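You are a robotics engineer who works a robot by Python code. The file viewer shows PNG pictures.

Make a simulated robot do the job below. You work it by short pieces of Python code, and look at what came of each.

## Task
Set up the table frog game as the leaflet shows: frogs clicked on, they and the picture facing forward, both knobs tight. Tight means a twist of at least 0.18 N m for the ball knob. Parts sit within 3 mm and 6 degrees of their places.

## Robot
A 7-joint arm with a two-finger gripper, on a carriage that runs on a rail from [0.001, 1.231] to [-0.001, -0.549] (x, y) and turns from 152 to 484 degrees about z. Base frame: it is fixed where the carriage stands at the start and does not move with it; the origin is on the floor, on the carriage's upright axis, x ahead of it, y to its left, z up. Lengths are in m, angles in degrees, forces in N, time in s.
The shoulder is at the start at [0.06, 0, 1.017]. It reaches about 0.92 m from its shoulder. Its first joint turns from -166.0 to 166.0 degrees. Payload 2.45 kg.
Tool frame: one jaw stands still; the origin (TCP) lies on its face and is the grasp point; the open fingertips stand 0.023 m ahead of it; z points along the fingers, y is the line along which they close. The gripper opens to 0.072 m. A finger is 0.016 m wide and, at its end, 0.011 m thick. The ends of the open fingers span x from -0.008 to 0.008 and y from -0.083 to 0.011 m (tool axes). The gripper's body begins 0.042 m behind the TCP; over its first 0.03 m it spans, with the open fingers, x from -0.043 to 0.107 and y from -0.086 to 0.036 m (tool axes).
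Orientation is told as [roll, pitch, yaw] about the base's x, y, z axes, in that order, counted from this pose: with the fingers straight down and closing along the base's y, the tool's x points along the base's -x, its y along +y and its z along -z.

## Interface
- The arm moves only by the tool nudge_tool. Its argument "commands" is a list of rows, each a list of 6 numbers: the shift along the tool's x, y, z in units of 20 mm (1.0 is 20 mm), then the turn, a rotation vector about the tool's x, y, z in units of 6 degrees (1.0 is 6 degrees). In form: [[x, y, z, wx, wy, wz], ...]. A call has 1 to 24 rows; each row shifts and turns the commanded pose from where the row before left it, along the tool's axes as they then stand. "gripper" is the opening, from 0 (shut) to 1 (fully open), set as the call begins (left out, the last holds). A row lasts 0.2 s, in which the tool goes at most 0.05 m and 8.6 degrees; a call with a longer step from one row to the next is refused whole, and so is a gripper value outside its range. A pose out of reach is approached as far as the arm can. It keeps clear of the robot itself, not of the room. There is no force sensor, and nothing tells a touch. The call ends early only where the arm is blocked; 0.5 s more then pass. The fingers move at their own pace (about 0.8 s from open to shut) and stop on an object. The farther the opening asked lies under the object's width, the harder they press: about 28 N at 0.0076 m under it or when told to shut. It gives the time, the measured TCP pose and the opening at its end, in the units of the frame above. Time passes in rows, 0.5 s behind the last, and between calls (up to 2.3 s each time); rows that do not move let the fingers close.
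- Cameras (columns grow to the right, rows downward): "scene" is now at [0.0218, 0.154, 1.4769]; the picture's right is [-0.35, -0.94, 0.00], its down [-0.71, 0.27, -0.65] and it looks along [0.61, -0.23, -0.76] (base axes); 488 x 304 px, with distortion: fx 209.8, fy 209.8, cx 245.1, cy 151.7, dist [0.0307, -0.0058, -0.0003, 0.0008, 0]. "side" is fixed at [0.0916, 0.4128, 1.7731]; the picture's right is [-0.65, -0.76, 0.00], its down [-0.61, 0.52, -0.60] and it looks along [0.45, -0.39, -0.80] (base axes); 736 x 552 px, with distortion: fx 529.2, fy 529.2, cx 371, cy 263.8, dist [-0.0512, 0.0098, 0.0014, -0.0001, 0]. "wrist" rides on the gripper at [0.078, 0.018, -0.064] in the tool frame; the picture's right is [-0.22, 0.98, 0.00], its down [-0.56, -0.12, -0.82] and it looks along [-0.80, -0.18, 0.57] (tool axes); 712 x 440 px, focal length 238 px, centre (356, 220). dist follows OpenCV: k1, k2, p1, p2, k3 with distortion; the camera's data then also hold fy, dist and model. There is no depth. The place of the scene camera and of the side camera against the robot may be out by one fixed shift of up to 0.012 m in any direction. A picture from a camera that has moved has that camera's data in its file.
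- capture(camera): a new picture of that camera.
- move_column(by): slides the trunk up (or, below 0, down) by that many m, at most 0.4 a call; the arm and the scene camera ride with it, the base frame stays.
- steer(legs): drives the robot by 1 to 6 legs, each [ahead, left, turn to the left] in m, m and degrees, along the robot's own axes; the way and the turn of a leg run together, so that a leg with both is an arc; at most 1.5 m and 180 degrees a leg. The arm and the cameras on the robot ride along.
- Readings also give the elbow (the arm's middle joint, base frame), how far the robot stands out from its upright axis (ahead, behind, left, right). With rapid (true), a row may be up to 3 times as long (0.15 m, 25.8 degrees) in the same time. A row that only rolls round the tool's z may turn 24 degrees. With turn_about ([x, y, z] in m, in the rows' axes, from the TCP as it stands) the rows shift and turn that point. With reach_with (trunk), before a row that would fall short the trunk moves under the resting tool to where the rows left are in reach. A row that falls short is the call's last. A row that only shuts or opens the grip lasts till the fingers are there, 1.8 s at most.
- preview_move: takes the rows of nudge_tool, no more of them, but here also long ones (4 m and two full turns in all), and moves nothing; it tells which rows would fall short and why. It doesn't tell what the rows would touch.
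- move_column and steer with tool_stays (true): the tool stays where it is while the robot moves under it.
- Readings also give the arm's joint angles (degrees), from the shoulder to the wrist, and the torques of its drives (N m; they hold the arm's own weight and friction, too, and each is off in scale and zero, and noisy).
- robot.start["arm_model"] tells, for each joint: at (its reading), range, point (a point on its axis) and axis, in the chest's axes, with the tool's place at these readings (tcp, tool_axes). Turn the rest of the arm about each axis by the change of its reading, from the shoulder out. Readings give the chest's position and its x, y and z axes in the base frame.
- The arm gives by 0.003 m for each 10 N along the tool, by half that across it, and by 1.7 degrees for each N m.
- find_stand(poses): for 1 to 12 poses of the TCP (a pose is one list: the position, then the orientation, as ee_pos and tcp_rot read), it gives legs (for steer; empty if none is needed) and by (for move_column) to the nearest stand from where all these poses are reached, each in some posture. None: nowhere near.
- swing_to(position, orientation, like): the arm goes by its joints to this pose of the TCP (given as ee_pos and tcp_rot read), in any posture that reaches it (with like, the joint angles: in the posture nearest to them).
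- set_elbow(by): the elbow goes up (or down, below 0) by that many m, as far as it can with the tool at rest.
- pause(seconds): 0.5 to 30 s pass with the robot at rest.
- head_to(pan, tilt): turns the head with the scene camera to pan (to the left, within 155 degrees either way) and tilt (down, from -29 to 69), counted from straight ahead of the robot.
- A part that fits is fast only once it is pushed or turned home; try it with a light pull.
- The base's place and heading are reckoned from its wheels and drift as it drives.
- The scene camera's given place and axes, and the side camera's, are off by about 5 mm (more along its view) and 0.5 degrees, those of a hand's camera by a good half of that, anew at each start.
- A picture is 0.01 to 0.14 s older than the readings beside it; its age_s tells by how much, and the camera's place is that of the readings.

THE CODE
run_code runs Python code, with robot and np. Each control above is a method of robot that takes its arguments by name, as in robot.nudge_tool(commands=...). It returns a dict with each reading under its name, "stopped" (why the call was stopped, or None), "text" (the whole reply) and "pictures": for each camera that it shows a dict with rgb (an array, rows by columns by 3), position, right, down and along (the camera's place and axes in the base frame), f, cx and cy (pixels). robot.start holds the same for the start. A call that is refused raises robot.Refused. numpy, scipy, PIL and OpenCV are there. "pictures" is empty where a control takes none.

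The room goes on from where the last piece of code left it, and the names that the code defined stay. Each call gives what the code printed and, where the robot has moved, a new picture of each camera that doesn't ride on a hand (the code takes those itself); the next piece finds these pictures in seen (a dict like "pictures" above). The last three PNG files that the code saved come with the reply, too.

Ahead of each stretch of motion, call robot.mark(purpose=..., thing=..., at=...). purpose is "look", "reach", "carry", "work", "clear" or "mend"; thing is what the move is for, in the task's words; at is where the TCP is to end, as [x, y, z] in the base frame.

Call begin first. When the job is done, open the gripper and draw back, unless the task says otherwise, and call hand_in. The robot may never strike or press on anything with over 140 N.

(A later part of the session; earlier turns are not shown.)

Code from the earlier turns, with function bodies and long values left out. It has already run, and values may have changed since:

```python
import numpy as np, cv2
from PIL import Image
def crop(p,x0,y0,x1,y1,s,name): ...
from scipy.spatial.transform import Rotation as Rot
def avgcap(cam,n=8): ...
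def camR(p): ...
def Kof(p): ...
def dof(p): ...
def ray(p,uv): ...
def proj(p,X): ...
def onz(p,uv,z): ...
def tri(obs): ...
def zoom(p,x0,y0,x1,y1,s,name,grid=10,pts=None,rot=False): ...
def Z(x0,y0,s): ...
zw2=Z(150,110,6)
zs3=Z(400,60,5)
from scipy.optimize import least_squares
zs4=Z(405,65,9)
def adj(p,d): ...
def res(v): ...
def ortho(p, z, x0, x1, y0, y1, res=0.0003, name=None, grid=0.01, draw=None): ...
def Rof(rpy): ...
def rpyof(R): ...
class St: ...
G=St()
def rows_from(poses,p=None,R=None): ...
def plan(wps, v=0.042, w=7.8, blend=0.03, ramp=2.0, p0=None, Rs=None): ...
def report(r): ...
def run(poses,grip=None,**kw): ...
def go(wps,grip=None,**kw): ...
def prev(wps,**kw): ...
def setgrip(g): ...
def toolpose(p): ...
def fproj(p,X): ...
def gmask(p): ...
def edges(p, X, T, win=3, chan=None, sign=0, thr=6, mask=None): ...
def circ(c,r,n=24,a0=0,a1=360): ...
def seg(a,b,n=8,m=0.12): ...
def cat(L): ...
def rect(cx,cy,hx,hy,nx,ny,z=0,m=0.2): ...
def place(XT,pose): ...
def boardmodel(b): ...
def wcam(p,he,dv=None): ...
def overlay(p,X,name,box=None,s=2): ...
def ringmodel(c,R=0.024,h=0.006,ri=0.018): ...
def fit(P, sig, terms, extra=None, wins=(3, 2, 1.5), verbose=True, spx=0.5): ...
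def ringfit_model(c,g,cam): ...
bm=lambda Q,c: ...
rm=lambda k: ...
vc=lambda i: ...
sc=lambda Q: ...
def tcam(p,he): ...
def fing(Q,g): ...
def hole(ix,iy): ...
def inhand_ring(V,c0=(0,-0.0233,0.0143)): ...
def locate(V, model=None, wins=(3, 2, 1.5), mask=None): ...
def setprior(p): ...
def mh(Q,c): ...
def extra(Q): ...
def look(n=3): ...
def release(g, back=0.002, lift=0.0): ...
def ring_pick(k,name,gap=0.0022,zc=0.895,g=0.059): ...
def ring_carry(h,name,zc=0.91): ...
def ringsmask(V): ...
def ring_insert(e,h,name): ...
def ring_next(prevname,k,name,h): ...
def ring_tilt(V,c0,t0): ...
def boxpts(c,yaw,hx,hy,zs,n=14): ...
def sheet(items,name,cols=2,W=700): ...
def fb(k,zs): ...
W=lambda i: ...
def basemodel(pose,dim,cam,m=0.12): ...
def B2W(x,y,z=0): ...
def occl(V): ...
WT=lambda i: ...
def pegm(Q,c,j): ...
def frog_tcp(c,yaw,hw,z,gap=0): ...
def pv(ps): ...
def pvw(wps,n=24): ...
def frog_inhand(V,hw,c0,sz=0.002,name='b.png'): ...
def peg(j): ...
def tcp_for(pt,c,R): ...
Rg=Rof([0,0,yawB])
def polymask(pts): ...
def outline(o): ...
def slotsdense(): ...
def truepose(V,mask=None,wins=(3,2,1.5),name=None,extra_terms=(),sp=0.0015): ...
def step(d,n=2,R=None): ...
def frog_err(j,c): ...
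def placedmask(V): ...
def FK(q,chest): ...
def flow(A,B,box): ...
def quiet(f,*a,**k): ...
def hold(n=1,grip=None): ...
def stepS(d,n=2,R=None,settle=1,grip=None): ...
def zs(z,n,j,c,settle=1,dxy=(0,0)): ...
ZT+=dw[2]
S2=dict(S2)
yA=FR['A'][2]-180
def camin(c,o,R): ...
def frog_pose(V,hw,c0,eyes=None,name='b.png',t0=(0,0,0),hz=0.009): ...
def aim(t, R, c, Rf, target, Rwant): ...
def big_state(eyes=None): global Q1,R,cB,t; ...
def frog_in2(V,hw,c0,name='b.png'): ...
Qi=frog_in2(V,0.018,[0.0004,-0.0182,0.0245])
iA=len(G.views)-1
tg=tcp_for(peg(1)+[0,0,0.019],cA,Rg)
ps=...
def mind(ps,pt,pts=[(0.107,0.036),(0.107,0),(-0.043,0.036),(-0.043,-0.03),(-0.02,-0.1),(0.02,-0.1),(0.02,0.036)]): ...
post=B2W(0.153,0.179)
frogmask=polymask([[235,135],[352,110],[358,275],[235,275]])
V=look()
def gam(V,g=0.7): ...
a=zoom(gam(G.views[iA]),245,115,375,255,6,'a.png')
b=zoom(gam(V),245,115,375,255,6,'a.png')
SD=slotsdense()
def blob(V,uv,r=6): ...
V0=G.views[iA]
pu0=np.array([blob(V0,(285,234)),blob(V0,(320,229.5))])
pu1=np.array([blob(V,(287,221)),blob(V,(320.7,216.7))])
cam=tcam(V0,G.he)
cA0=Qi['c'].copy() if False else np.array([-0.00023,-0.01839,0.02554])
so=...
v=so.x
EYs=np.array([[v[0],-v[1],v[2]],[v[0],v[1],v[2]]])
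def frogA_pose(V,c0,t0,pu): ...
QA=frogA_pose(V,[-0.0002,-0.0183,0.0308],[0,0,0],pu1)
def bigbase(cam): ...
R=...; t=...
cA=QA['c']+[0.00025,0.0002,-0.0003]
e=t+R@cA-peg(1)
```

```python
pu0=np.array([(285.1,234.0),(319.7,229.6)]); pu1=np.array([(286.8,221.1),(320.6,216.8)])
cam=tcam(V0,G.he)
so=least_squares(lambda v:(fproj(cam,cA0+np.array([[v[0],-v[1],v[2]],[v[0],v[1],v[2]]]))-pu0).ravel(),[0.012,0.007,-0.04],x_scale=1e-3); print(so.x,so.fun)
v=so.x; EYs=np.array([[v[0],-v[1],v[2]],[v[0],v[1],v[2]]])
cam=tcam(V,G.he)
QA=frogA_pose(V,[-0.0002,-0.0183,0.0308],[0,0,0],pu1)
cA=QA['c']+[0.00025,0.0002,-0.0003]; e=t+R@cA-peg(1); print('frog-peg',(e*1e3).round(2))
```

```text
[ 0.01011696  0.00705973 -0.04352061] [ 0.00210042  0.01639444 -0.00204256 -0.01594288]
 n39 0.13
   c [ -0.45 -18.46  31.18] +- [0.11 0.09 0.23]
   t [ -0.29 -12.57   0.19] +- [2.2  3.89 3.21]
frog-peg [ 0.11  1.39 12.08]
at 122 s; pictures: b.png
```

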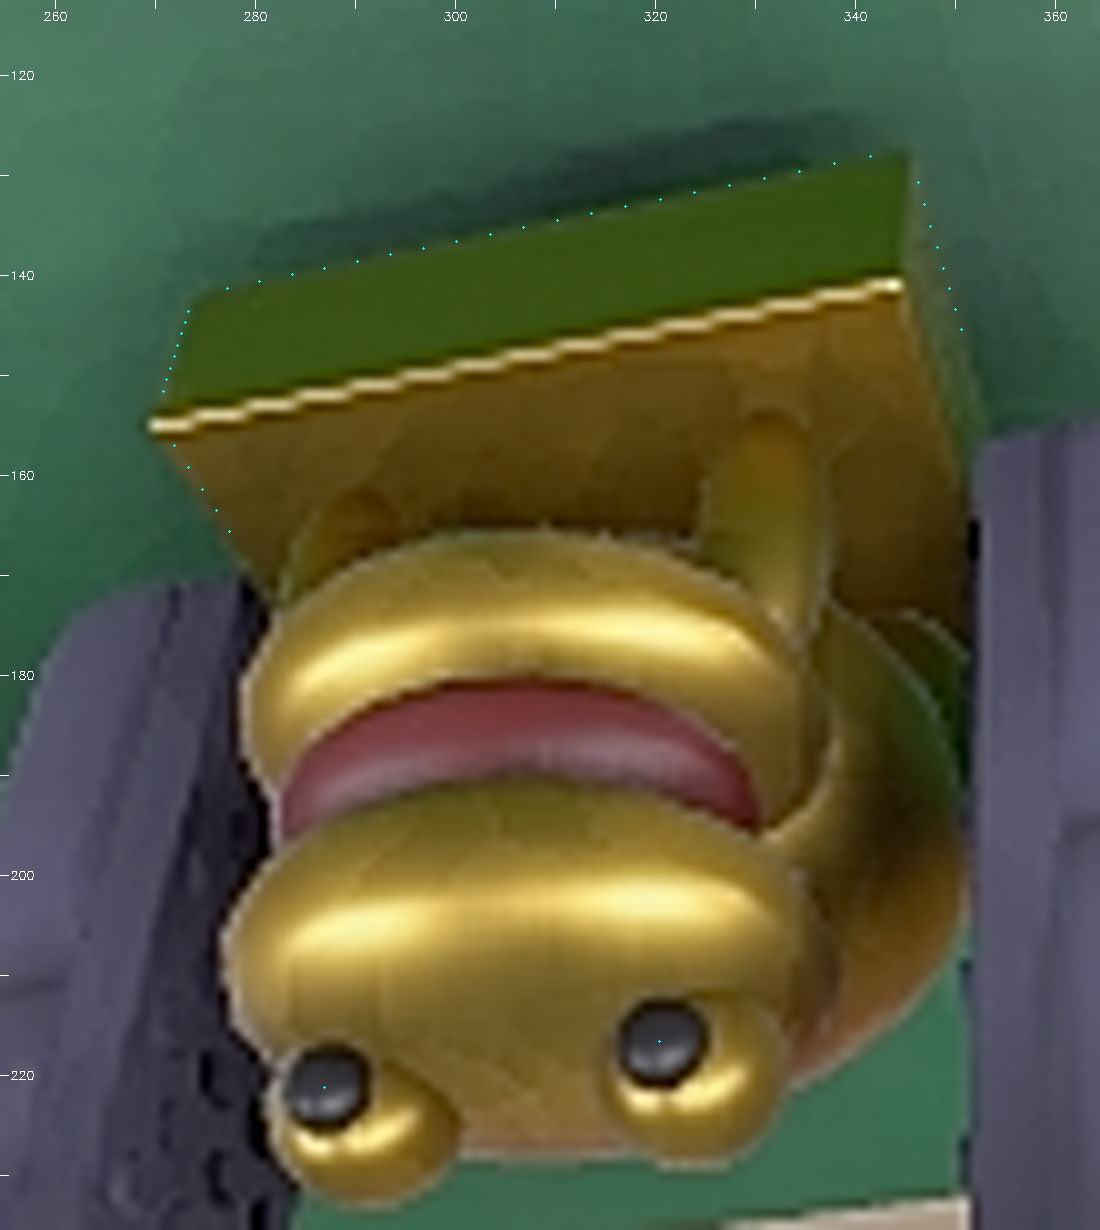

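```python
iA2=len(G.views)-1
def stateA():
    V=look(); t,R=truepose(V,frogmask|ringsmask(V)|polymask([[0,185],[205,185],[205,285],[0,285]]),extra_terms=[(bigbase(0),dict(name='big'))],wins=(3,2,1.2))
    s_=flow(G.views[iA2],V,(280,165,335,232)); e=t+R@cA-peg(1); print('frog-peg',(e*1e3).round(2),'frog shift px',s_); return e,t,s_
stepS([-e[0],-e[1]+0.0002,0.0088-e[2]],2)
e,t,s_=stateA()
if np.abs(e[:2]).max()<0.0008:
    robot.mark(purpose='work',thing='small frog',at=list(G.p-[0,0,e[2]]))
    stepS([-0.5*e[0],-0.5*e[1],0.0038-e[2]],4); e,t,s_=stateA()
```

```text
t 122.3 cmd [ 0.6346 -0.0483  0.8712] [ 0.   0.  -0.1] ee [0.6349, -0.0467, 0.8701] [0.2, 0.0, -0.3] d(mm) [ 0.3  1.6 -1.1] grip 0.0356 stop None
   q [4.5, 47.8, -0.3, 88.8, -12.8, 50.7, -18.1] tau [-0.23, -26.16, -1.05, -7.4, -0.05, -0.06, 0.08] chest z 1.0173
view 59 tool by cam [ 0.6341 -0.0463  0.8712] [ 0.02  0.12 -0.11] d(mm) [-0.4  1.9  0.1]
holes n9 0.17 | outl n12 0.07 | slots n19 0.19 | big n28 0.13
   v [-0.15  0.23 -0.44  1.82 -0.8  -2.45] +- [0.15 0.15 0.12 1.62 2.06 1.25]
true tool [ 0.6344 -0.0466  0.8703] [ 0.17 -0.01 -0.3 ] err vs cmd mm [-0.18  1.63 -0.84]
frog-peg [-0.13  0.46  9.19] frog shift px [-0.    0.03]
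t 123.4 cmd [ 0.6346 -0.0485  0.8658] [ 0.   0.  -0.1] ee [0.6344, -0.0471, 0.8644] [0.2, 0.0, -0.3] d(mm) [-0.2  1.4 -1.4] grip 0.0356 stop None
   q [4.6, 48.4, -0.2, 88.8, -12.6, 49.9, -18.0] tau [-0.72, -26.52, -1.09, -7.21, -0.08, -0.02, 0.13] chest z 1.0172
view 60 tool by cam [ 0.6348 -0.047   0.865 ] [ 0.1   0.03 -0.09] d(mm) [ 0.2  1.5 -0.8]
holes n11 0.21 | outl n11 0.04 | slots n19 0.15 | big n24 0.14
   v [-0.15  0.02 -0.47  2.2   0.23 -2.01] +- [0.14 0.14 0.12 1.6  2.04 1.25]
true tool [ 0.6345 -0.0473  0.8645] [ 0.22  0.02 -0.27] err vs cmd mm [-0.15  1.16 -1.32]
frog-peg [-0.04 -0.21  3.3 ] frog shift px [0.03 0.02]
at 123 s; pictures: scene, side
```

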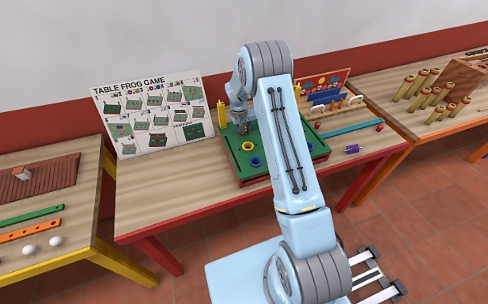

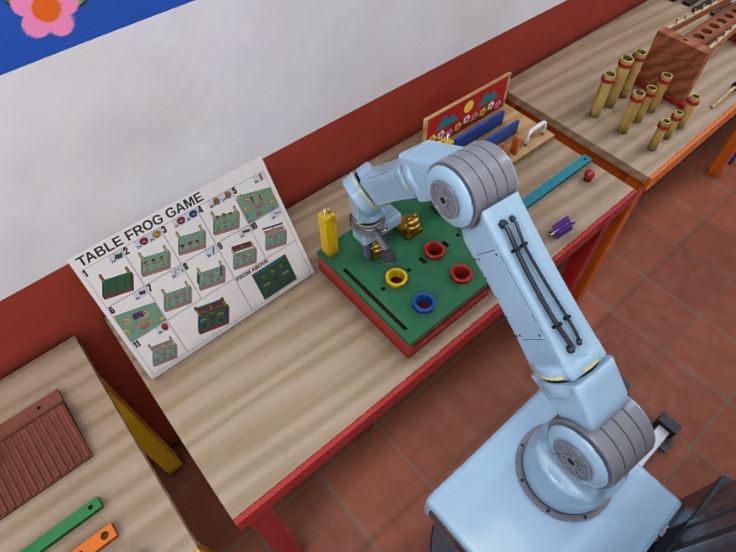

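```python
stepS([0,0.0001,-0.0033-0.008],5); e,t,s_=stateA(); zt=t[2]
if e[2]<0.0008:
    stepS([0,0,zt+0.0012+0.0020-G.p[2]],5,settle=2); e,t,s_=stateA()
zoom(gam(G.views[-1]),245,115,375,255,7,'a.png')
```

```text
t 124.7 cmd [ 0.6346 -0.0484  0.8545] [ 0.   0.  -0.1] ee [0.6355, -0.0461, 0.8607] [0.0, -0.2, -0.2] d(mm) [0.9 2.3 6.2] grip 0.0356 stop None
   q [4.5, 48.8, -0.3, 88.9, -12.5, 49.1, -17.6] tau [0.77, -18.65, -1.81, -2.67, -0.23, 0.09, 0.06] chest z 1.0184
view 61 tool by cam [ 0.635  -0.0462  0.8623] [-0.02 -0.23 -0.14] d(mm) [0.4 2.2 7.8]
holes n11 0.16 | outl n11 0.09 | slots n19 0.26 | big n22 0.11
   v [-0.29 -0.35  0.56  1.42 -0.29 -1.39] +- [0.13 0.13 0.12 1.56 2.01 1.26]
true tool [ 0.6348 -0.047   0.8607] [ 0.07 -0.14 -0.22] err vs cmd mm [0.22 1.43 6.19]
frog-peg [ 0.43  0.08 -0.44] frog shift px [0.57 1.31]
t 126.2 cmd [ 0.6346 -0.0484  0.8639] [ 0.   0.  -0.1] ee [0.6356, -0.0462, 0.8607] [0.1, 0.0, -0.1] d(mm) [ 1.   2.2 -3.2] grip 0.0356 stop None
   q [4.5, 48.7, -0.3, 89.0, -12.5, 49.3, -17.7] tau [1.11, -28.55, -2.16, -7.46, -0.37, 0.15, 0.05] chest z 1.0163
view 62 tool by cam [ 0.6341 -0.0458  0.8611] [ 0.04  0.02 -0.14] d(mm) [-0.5  2.5 -2.8]
holes n11 0.17 | outl n11 0.05 | slots n19 0.23 | big n22 0.13
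   v [ 0.07 -0.5  -0.75  1.98 -0.1  -2.27] +- [0.13 0.13 0.12 1.55 2.   1.24]
true tool [ 0.6349 -0.047   0.8607] [ 0.16  0.   -0.24] err vs cmd mm [ 0.27  1.4  -3.13]
frog-peg [ 0.4   0.09 -0.4 ] frog shift px [0.57 1.13]
at 126 s; pictures: scene, side, a.png
```

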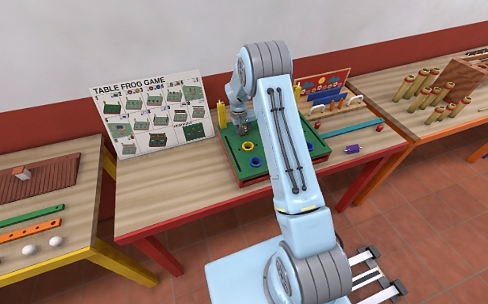

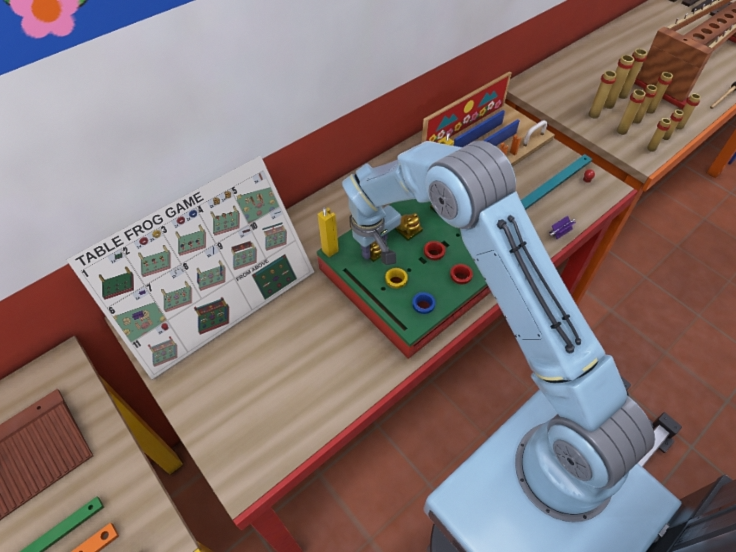

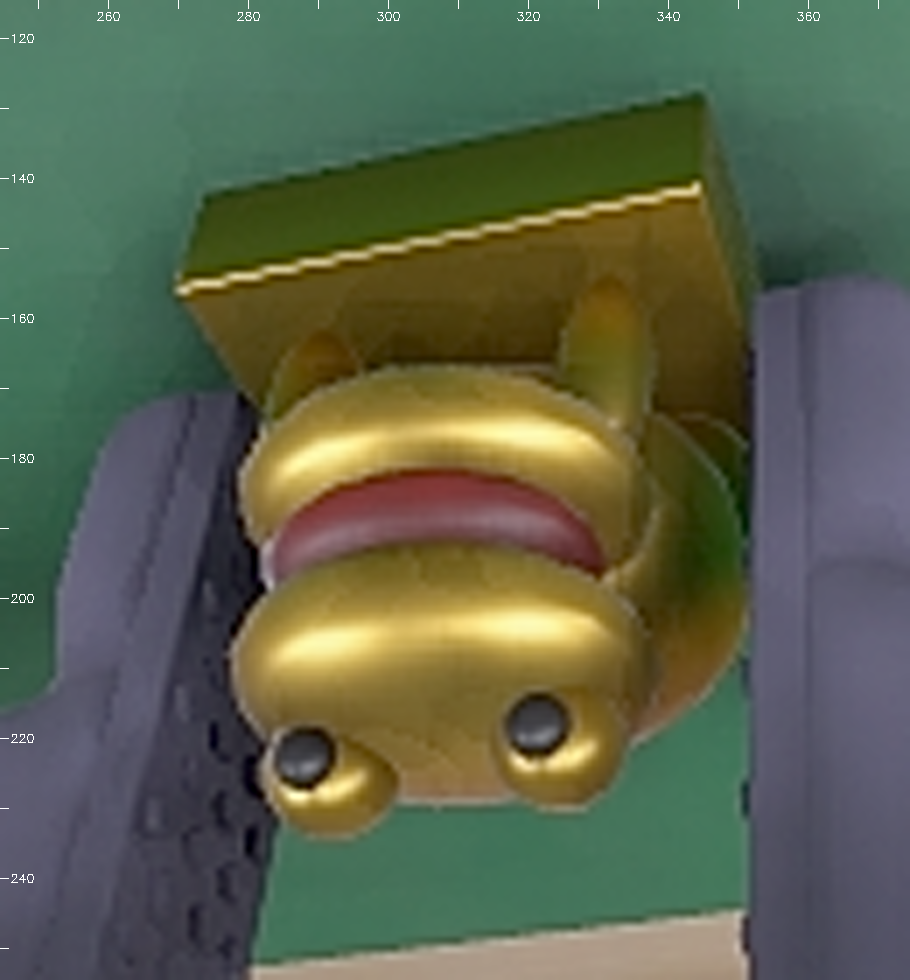

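```python
zoom(gam(G.views[28]),0,160,240,365,6,'a.png')
zoom(gam(G.views[11]),0,130,260,400,5,'b.png')
zoom(gam(G.views[16]),0,130,260,400,5,'c.png')
```

```text
at 126 s; pictures: a.png, b.png, c.png
```

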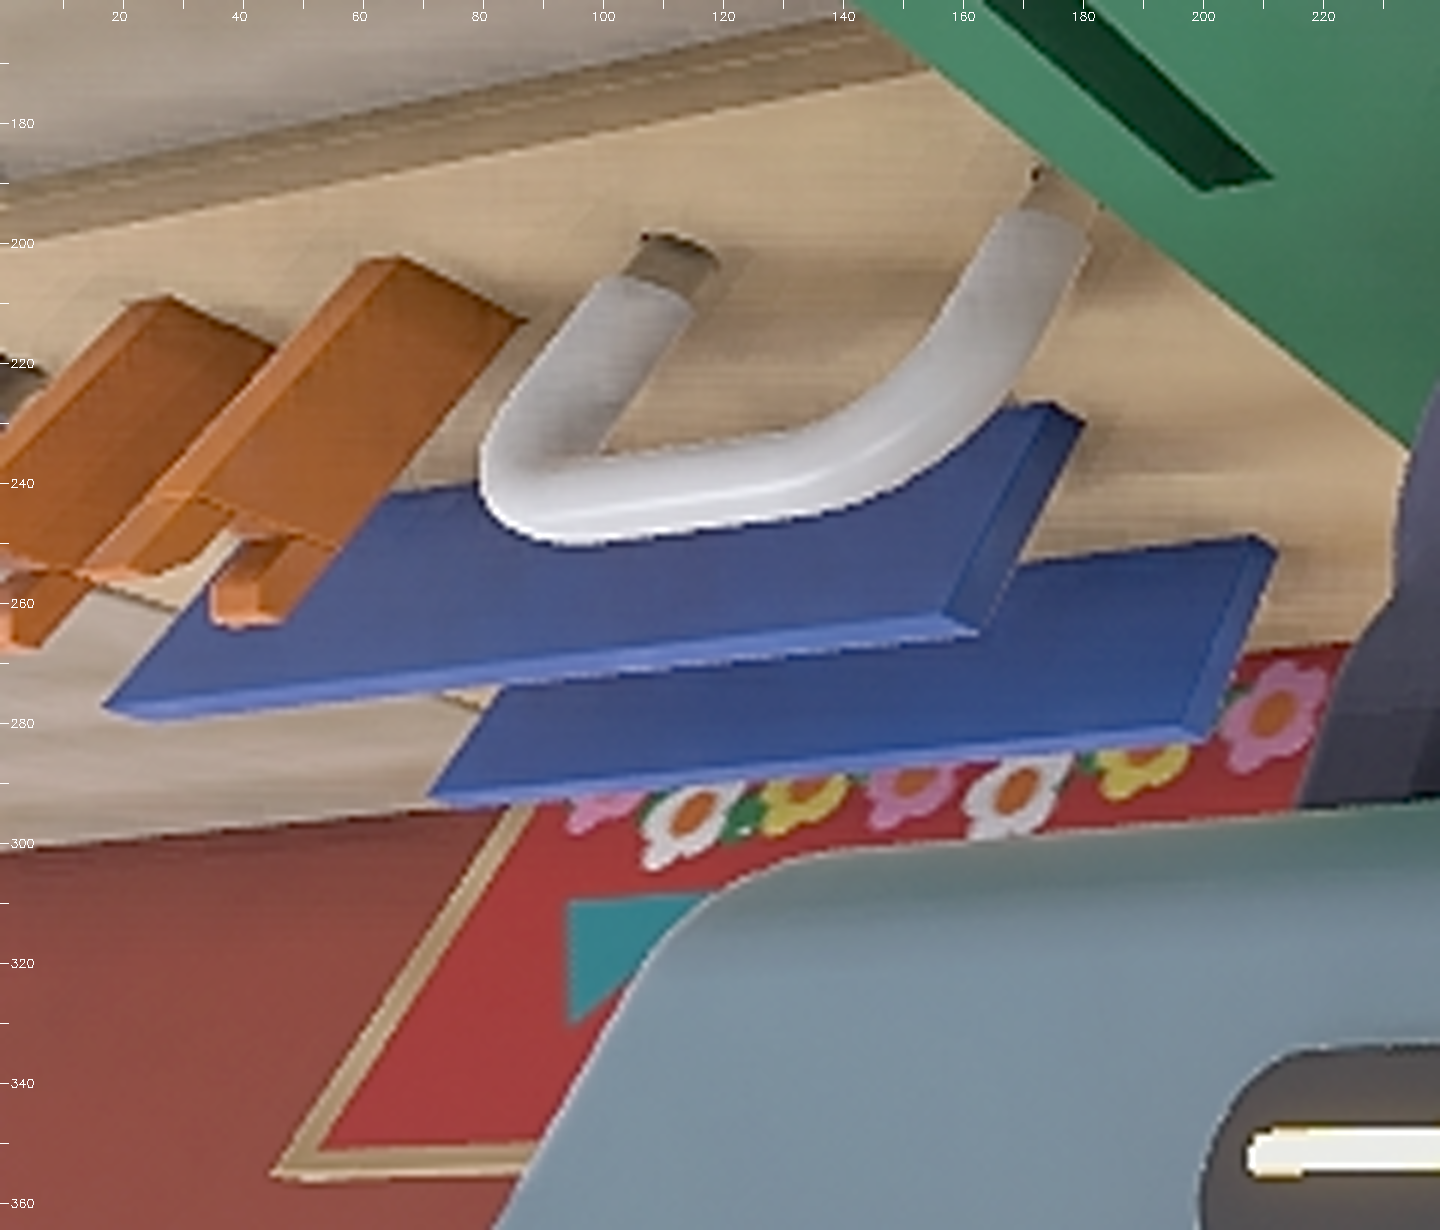

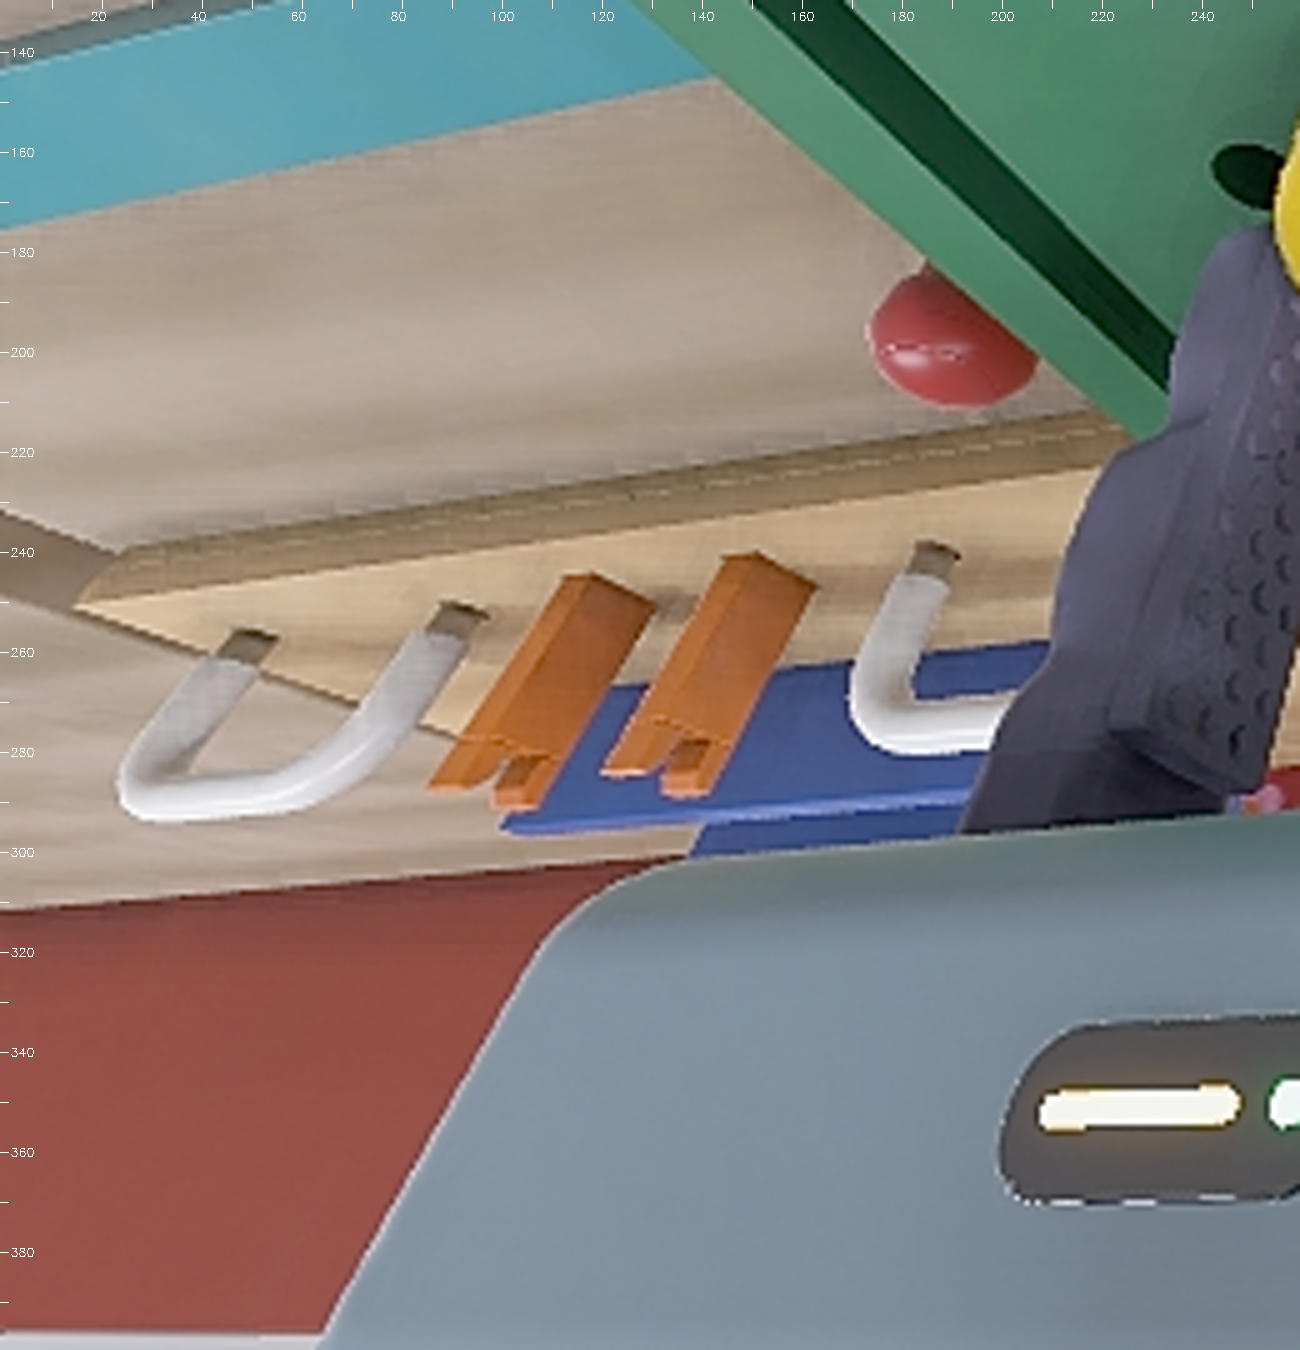

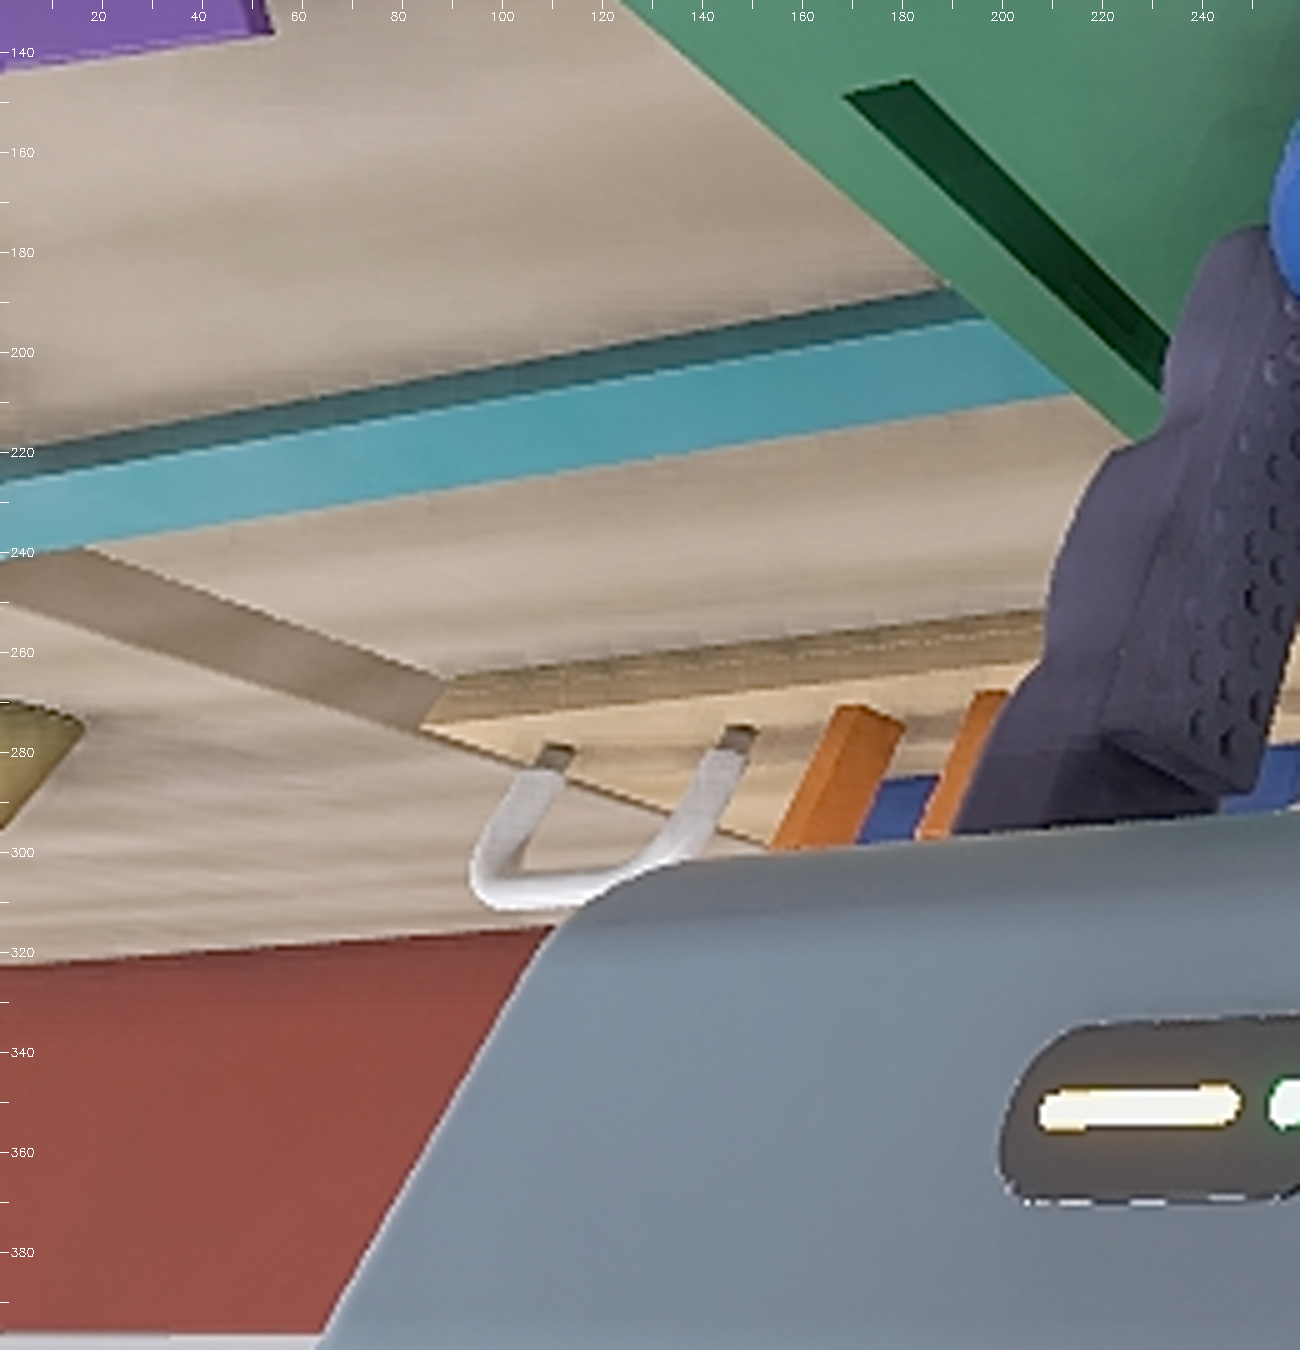

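```python
G.freepegs=[0]; quiet(truepose,G.views[28],polymask([[235,140],[350,115],[355,275],[235,275]])|ringsmask(G.views[28])); G.freepegs=[]
G.boxes=[(0.085,-0.105,0.022,0.02,0,0.05),(0.085,0,0.028,0.025,0,0.06),(0.085,0.105,0.022,0.02,0,0.05)]
c28=G.views[28]['true']; c11=WT(11); c16=WT(16); c0=wcam(G.views[0],G.he,G.Q['v0'])
z28=Z(0,160,6); z11=Z(0,130,5)
def T3(name,*o):
    X,res=tri(list(o)); print(name,X.round(4),res); return X
PT={}
PT['p1_fr']=T3('p1 base front right',(c28,z28(358,260)),(c11,z11(724,558)))
PT['p1_fl']=T3('p1 base front left',(c28,z28(400,257)),(c11,z11(757,552)))
PT['p1_bl']=T3('p1 base back left',(c28,z28(527,320)),(c11,z11(818,585)))
T3('p1 top front right',(c28,z28(82,578)),(c11,z11(602,772)))
T3('p1 top back left',(c28,z28(285,622)),(c11,z11(708,795)))
T3('p2 base fr',(c28,z28(127,300)),(c11,z11(563,577)),(c16,z11(838,706)))
T3('p2 base fl',(c28,z28(168,296)),(c11,z11(594,572)),(c16,z11(862,704)))
T3('hoopA R',(c28,z28(680,250)),(c11,z11(937,551)),(c0,zw2(898,697)))
T3('hoopB L',(c11,z11(464,612)),(c16,z11(740,731)),(c0,zw2(585,737)),(S2,zs3(627,423)))
T3('hoopB R',(c11,z11(254,636)),(c16,z11(559,750)),(S2,zs4(1238,620)))
T3('hoopA L',(c0,zw2(1063,678)),(S2,zs3(345,606)))
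T3('wall1 top R front',(c28,z28(102,706)),(c11,z11(499,828)),(c0,zw2(583,871)))
T3('wall1 top L front',(c28,z28(943,614)),(c0,zw2(983,835)))
T3('wall2 top R front',(c28,z28(428,797)),(c0,zw2(646,918)))
T3('wall2 top L',(c28,z28(1210,738)),(c0,zw2(1024,886)))
T3('pic TR',(c28,z28(272,1172)),(c0,zw2(549,1098)),(S2,zs4(962,72)))
T3('pic TL',(c0,zw2(1189,1048)),(S2,zs4(183,498)))
T3('rack FR top',(c11,z11(75,607)),(c16,z11(420,724)),(S2,zs4(1347,628)))
T3('knob1',(c0,zw2(996,575)),(S2,zs3(452,678)),(c11,z11(953,338)))
T3('knob2',(c0,zw2(176,476)),(S2,zs3(947,573)))
T3('bar R hole',(c0,zw2(172,560)),(S2,zs3(926,493)))
print('bar L hole',onz(c0,zw2(1036,424),0.768))
T3('axL',(c0,zw2(720,200)),(S2,zs3(752,873))); T3('axR',(c0,zw2(438,231)),(S2,zs3(876,799)))
print('table back edge',onz(c28,z28(200,836),ZT),'wall base?')
for x in(0.75,0.755,0.76,0.765):
    print(x,robot.find_stand(poses=[[x,-0.59,0.83,0,0,90]])['text'].replace('\n',' '))
```

```text
p1 base front right [ 0.6724 -0.5706  0.7789] [array([-0.6,  0.5]), array([ 0.4, -0.5])]
p1 base front left [ 0.6731 -0.5618  0.7786] [array([ 0., -0.]), array([-0.,  0.])]
p1 base back left [ 0.6921 -0.563   0.7778] [array([-0.1,  0.1]), array([ 0.1, -0.1])]
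p1 top front right [ 0.6747 -0.574   0.8352] [array([ 0., -0.]), array([-0.,  0.])]
p1 top back left [ 0.6922 -0.5634  0.8356] [array([-0.1,  0.1]), array([ 0.1, -0.1])]
p2 base fr [ 0.671  -0.6213  0.7792] [array([-0.6,  0.4]), array([ 0.4, -0.2]), array([ 0. , -0.1])]
p2 base fl [ 0.6718 -0.6128  0.7789] [array([-0.3,  0.1]), array([0. , 0.1]), array([ 0.1, -0.2])]
hoopA R [ 0.683  -0.5161  0.7786] [array([-0.1,  0.7]), array([-0.,  0.]), array([ 0. , -0.3])]
hoopB L [ 0.6817 -0.6716  0.7791] [array([-0.2,  0.2]), array([0.3, 0. ]), array([-0.2, -0.1]), array([-0.1,  0.1])]
hoopB R [ 0.6796 -0.7469  0.7794] [array([-0.1,  0.3]), array([-0.1, -0.2]), array([-0.1,  0. ])]
hoopA L [ 0.6839 -0.4395  0.7806] [array([-0. ,  0.1]), array([-0. ,  0.1])]
wall1 top R front [ 0.7307 -0.6919  0.8225] [array([-0.5, -0.1]), array([ 0.4, -0.4]), array([-0. ,  0.2])]
wall1 top L front [ 0.733  -0.4907  0.8246] [array([-0. ,  0.9]), array([-0. , -0.3])]
wall2 top R front [ 0.7858 -0.6925  0.8223] [array([-0. , -0.6]), array([0. , 0.3])]
wall2 top L [ 0.7971 -0.4944  0.8213] [array([-0.1, -0.8]), array([0.1, 0.3])]
pic TR [ 0.8398 -0.7645  0.8913] [array([-0.1,  0. ]), array([-0.2,  0.1]), array([-0.2,  0.2])]
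pic TL [ 0.8464 -0.4233  0.8908] [array([-0.2,  0.2]), array([-0.1,  0.3])]
rack FR top [ 0.6546 -0.7728  0.7784] [array([-0. , -0.5]), array([0.3, 0.4]), array([0.1, 0. ])]
knob1 [ 0.6107 -0.4431  0.7803] [array([-0.2,  0.4]), array([0.2, 0.3]), array([ 0.8, -0.1])]
knob2 [ 0.4906 -0.7112  0.7783] [array([-0.,  0.]), array([-0.,  0.])]
bar R hole [ 0.5414 -0.7685  0.7672] [array([-0.2,  0.1]), array([-0.1,  0.1])]
bar L hole [ 0.54502802 -0.40381569  0.768     ]
axL [ 0.4284 -0.4608  0.7755] [array([-0.1,  0.2]), array([-0. ,  0.2])]
axR [ 0.4171 -0.5462  0.7785] [array([ 0.1, -0.1]), array([ 0. , -0.1])]
table back edge [ 0.93355865 -1.09519754  0.7609    ] wall base?
0.75 legs: [[-0.0005, -0.526, 0.0]] by: 0.0
0.755 legs: [[-0.0005, -0.5465, 0.0]] by: 0.0
0.76 legs: None by: None
0.765 legs: None by: None
at 126 s; pictures: scene, side
```

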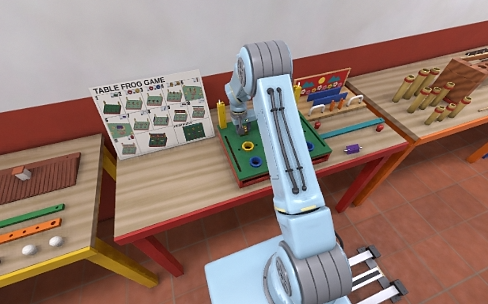

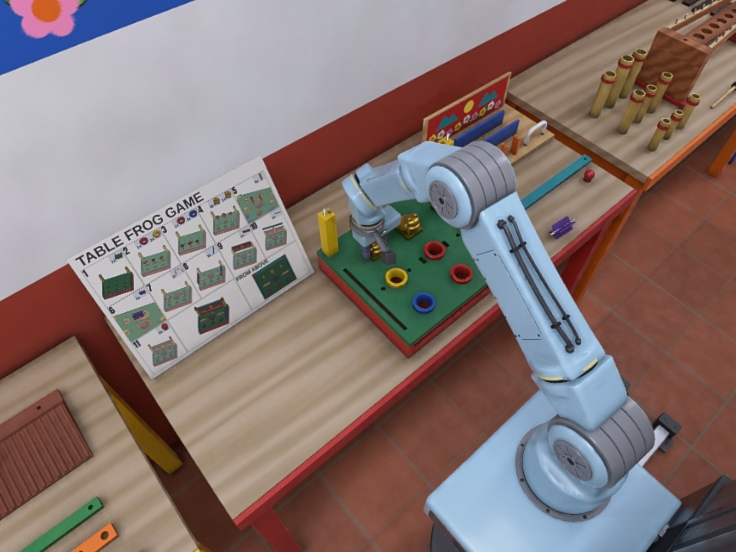

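```python
robot.mark(purpose='clear',thing='small frog',at=[0.60,-0.06,0.96])
run([(G.p+[0,0,-0.002],G.R.copy()),(G.p+[0,0.002,-0.0015],G.R.copy())],0.043)
G.p+=[0,0.0012,-0.0009]
go([([G.p[0],G.p[1],0.92],None),([0.60,-0.07,0.96],[0,0,0])],blend=0.03)
robot.mark(purpose='reach',thing='orange post',at=[0.60,-0.52,0.96])
r=robot.steer(legs=[[0,-0.45,0]]); print(r['text'])
```

```text
t 127.2 cmd [ 0.6346 -0.0464  0.8624] [ 0.   0.  -0.1] ee [0.6347, -0.0454, 0.8627] [0.1, 0.0, -0.2] d(mm) [0.1 1.  0.3] grip 0.0426 stop None
   q [4.4, 48.6, -0.3, 89.1, -12.5, 49.3, -17.6] tau [-0.72, -25.73, -0.82, -6.38, -0.05, -0.08, 0.07] chest z 1.0164
t 128.6 cmd [ 0.6  -0.07  0.96] [0. 0. 0.] ee [0.5996, -0.0704, 0.9617] [0.1, -0.1, -0.2] d(mm) [-0.4 -0.4  1.7] grip 0.0426 stop None
   q [7.2, 36.3, -0.5, 93.7, -15.0, 58.3, -23.3] tau [-0.35, -22.34, -0.75, -7.17, -0.2, 0.02, 0.08] chest z 1.0176
clock: 131.5
ee_pos: [0.5993, -0.5192, 0.9602]
tcp_rot: [0.1, 0.0, -0.2]
grip_width: 0.0426
joint angles: [7.1, 36.4, -0.5, 93.7, -15.1, 58.4, -23.3]
joint torques: [-0.42, -22.88, -0.75, -6.99, -0.13, -0.04, 0.06]
elbow: [0.3271, -0.4818, 1.3194]
trunk travel left (down, up): [-0.5, 0.09]
robot x, y, heading: [-0.0007, -0.4493, -0.0]
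stands out: [0.658, 0.228, 1.89, 0.31]
chest position: [0.0006, -0.4495, 1.0174]
chest axes: [[1.0, -0.0008, 0.0], [0.0008, 1.0, 0.0001], [0.0, -0.0001, 1.0]]
head pan, tilt: [-20.5, 49.6]
at 132 s; pictures: scene, side
```

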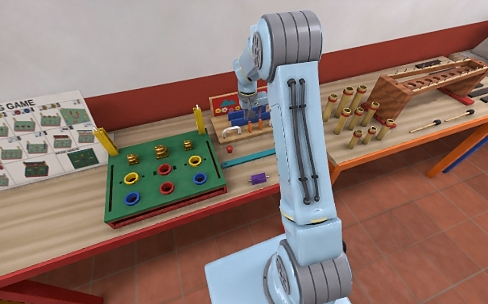

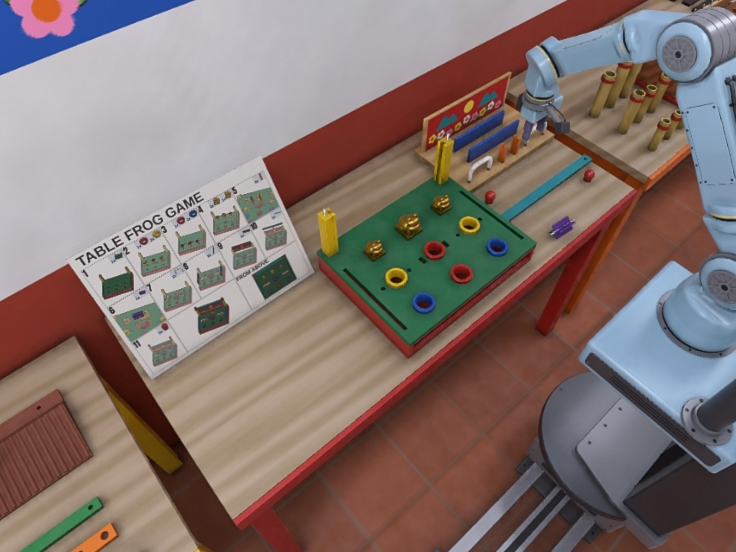

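```python
G.r=r; G.p=np.array([0.5998,-0.5195,0.9605]); G.R=Rof([0.05,0,-0.1])
V=look(4); t,R=truepose(V,ringsmask(V)|placedmask(V),name='a.png',wins=(6,3,1.5),sp=0.005)
zoom(gam(V),130,40,470,300,4,'b.png')
```

```text
view 63 tool by cam [ 0.5995 -0.5191  0.9608] [-0.13 -0.03 -0.28] d(mm) [-0.3  0.4  0.3]
holes n6 0.09 | outl n17 0.05 | slots n15 0.13
   v [-0.82 -1.16  0.52  0.28 -0.4  -0.41] +- [0.78 0.85 1.44 2.39 2.32 2.3 ]
true tool [ 0.5987 -0.5204  0.961 ] [ 0.03 -0.03 -0.21] err vs cmd mm [-1.13 -0.89  0.51]
at 132 s; pictures: a.png, b.png
```

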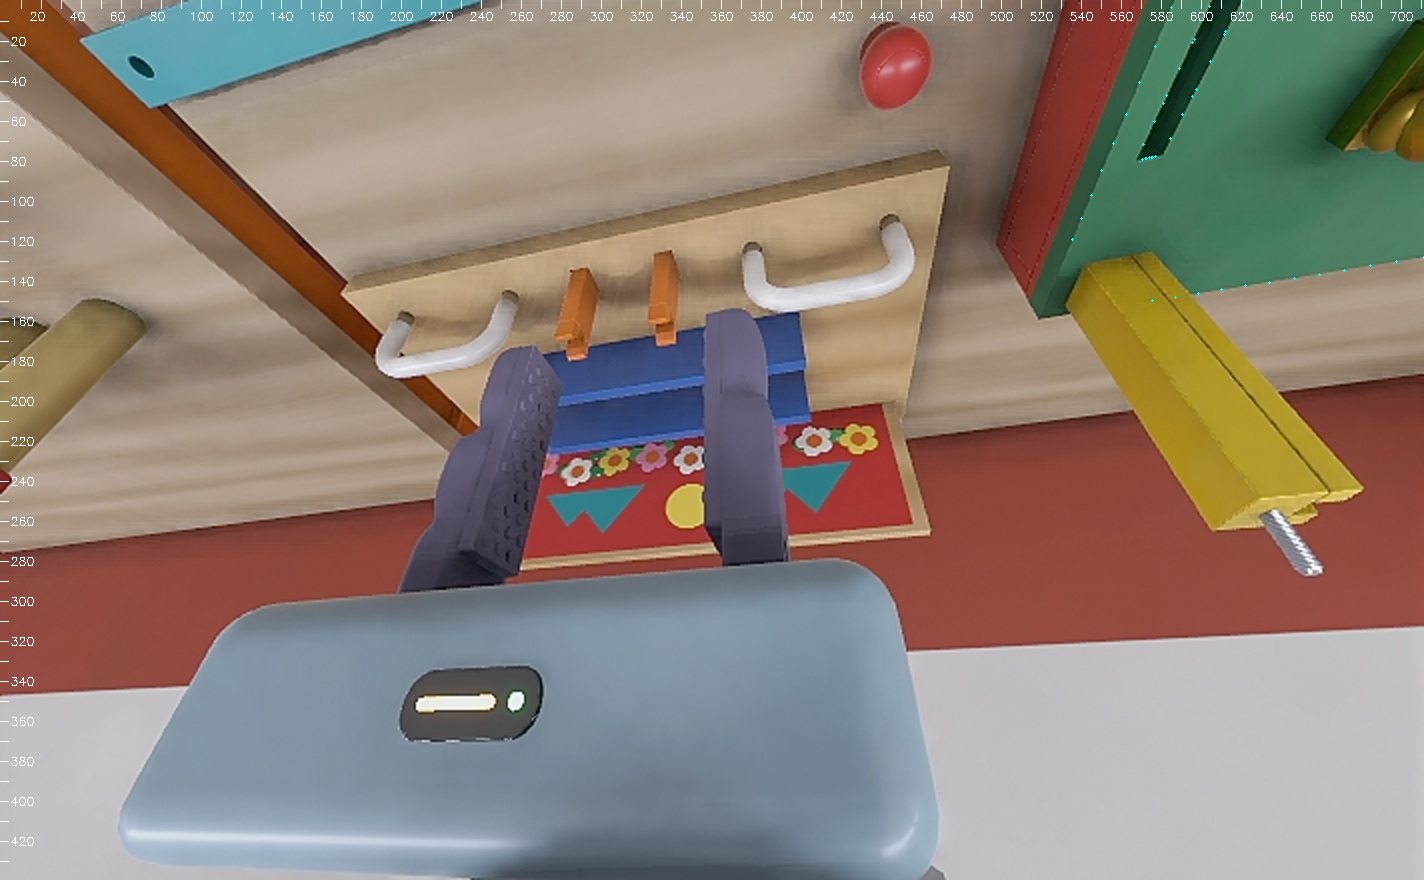

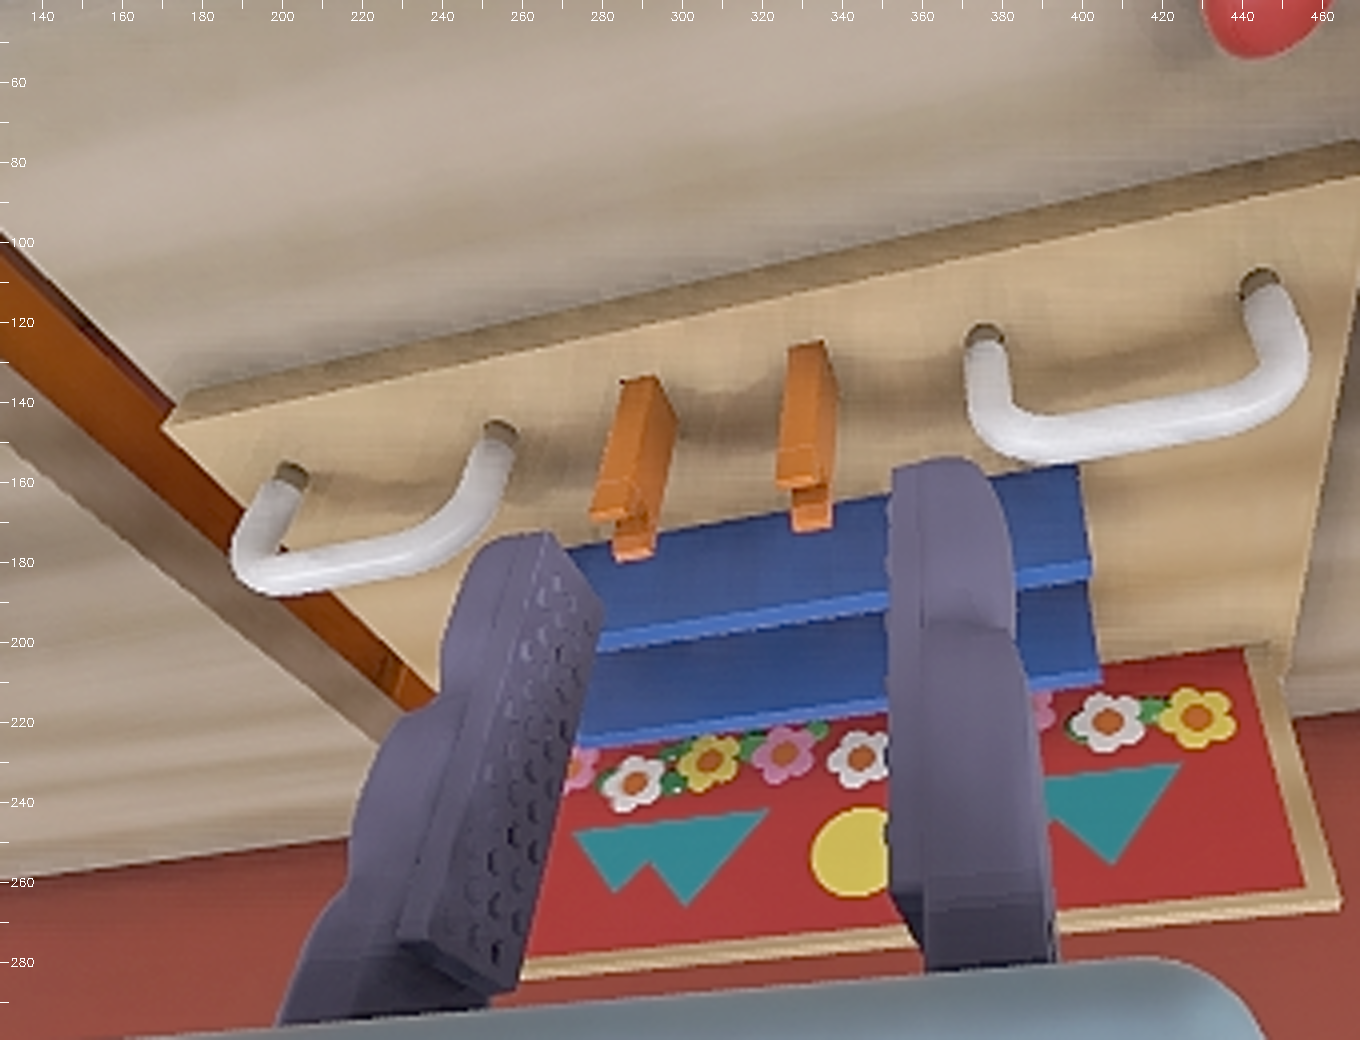

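```python
def boxedges(pose,lo,hi,cam,dens=0.003,sil=True,bottom=True,top=True,vert=True,m=0.1,Rfull=None,nfix=None):
    R=Rot.from_euler('z',pose[3]).as_matrix() if Rfull is None else Rfull; lo=np.array(lo,float); hi=np.array(hi,float)
    cl=R.T@(np.array(cam['position'])-pose[:3]); L=[]; B=[lo,hi]
    vis=lambda ax,s:(cl[ax]>hi[ax]) if s else (cl[ax]<lo[ax])
    for ax in range(3):
        a1,a2=[a for a in range(3) if a!=ax]
        for s1 in(0,1):
            for s2 in(0,1):
                v1,v2=vis(a1,s1),vis(a2,s2)
                if not(v1 or v2) or (sil and v1 and v2): continue
                if ax==2 and not vert: continue
                if ax!=2 and ((s2==0 and not bottom) or (s2==1 and not top)): continue
                p=np.zeros(3); p[a1]=B[s1][a1]; p[a2]=B[s2][a2]; q=p.copy(); p[ax]=lo[ax]; q[ax]=hi[ax]
                L.append(seg(p,q,nfix[ax],m if ax==2 else max(m,0.2) if nfix[ax]<6 else m))
    X,T=cat(L); return X@R.T+pose[:3],T@R.T
def freeze(cam): return dict(position=np.array(cam['position']).copy())
def rackpose(Q): return np.r_[Q['rk'][:2],Q['rz'],Q['rk'][2]]
def postm(Q,c,k,cf):
    hx,hy,top,nw,nd=Q['pd']; pose=np.r_[Q[k][:2],Q['rz'],Q[k][2]]
    return cat([boxedges(pose,[-hx,-hy,0],[hx,hy,top-nd],cf,top=False,nfix=(5,3,12)),
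                place(seg([hx,-hy,top],[hx,hy,top],4,0.25),pose),place(seg([-nw,-hy,top],[-nw,hy,top],4,0.25),pose)])
def rackm(Q,c,cf):
    hx,hy=Q['rd']; pose=rackpose(Q)
    return place(cat([seg([-hx,-hy,0],[-hx,hy,0],30,0.02),seg([-hx,hy,0],[hx*0.8,hy,0],14,0.03),seg([-hx,-hy,0],[-hx*0.3,-hy,0],8,0.03)]),pose)
P={'rk':[0.762,-0.594,np.radians(-0.8)],'rz':[0.7789],'rd':[0.105,0.18],'p1':[0.6825,-0.5675,-0.014],'p2':[0.6815,-0.618,-0.014],'pd':[0.009,0.005,0.0565,0.004,0.009]}
print(onz(V['true'],np.array([[473.5,84],[169.5,146],[451,210]]),0.7789))
cams={63:V['true'],28:c28,11:c11,16:c16}
sheet([(cams[i],np.vstack([postm(P,0,'p1',cams[i])[0],postm(P,0,'p2',cams[i])[0]])) for i in(63,28,11)],'a.png')
```

```text
[[ 0.6607163  -0.41224315  0.7789    ]
 [ 0.65403113 -0.7727933   0.7789    ]
 [ 0.87577552 -0.41428951  0.7789    ]]
at 132 s; pictures: a.png
```

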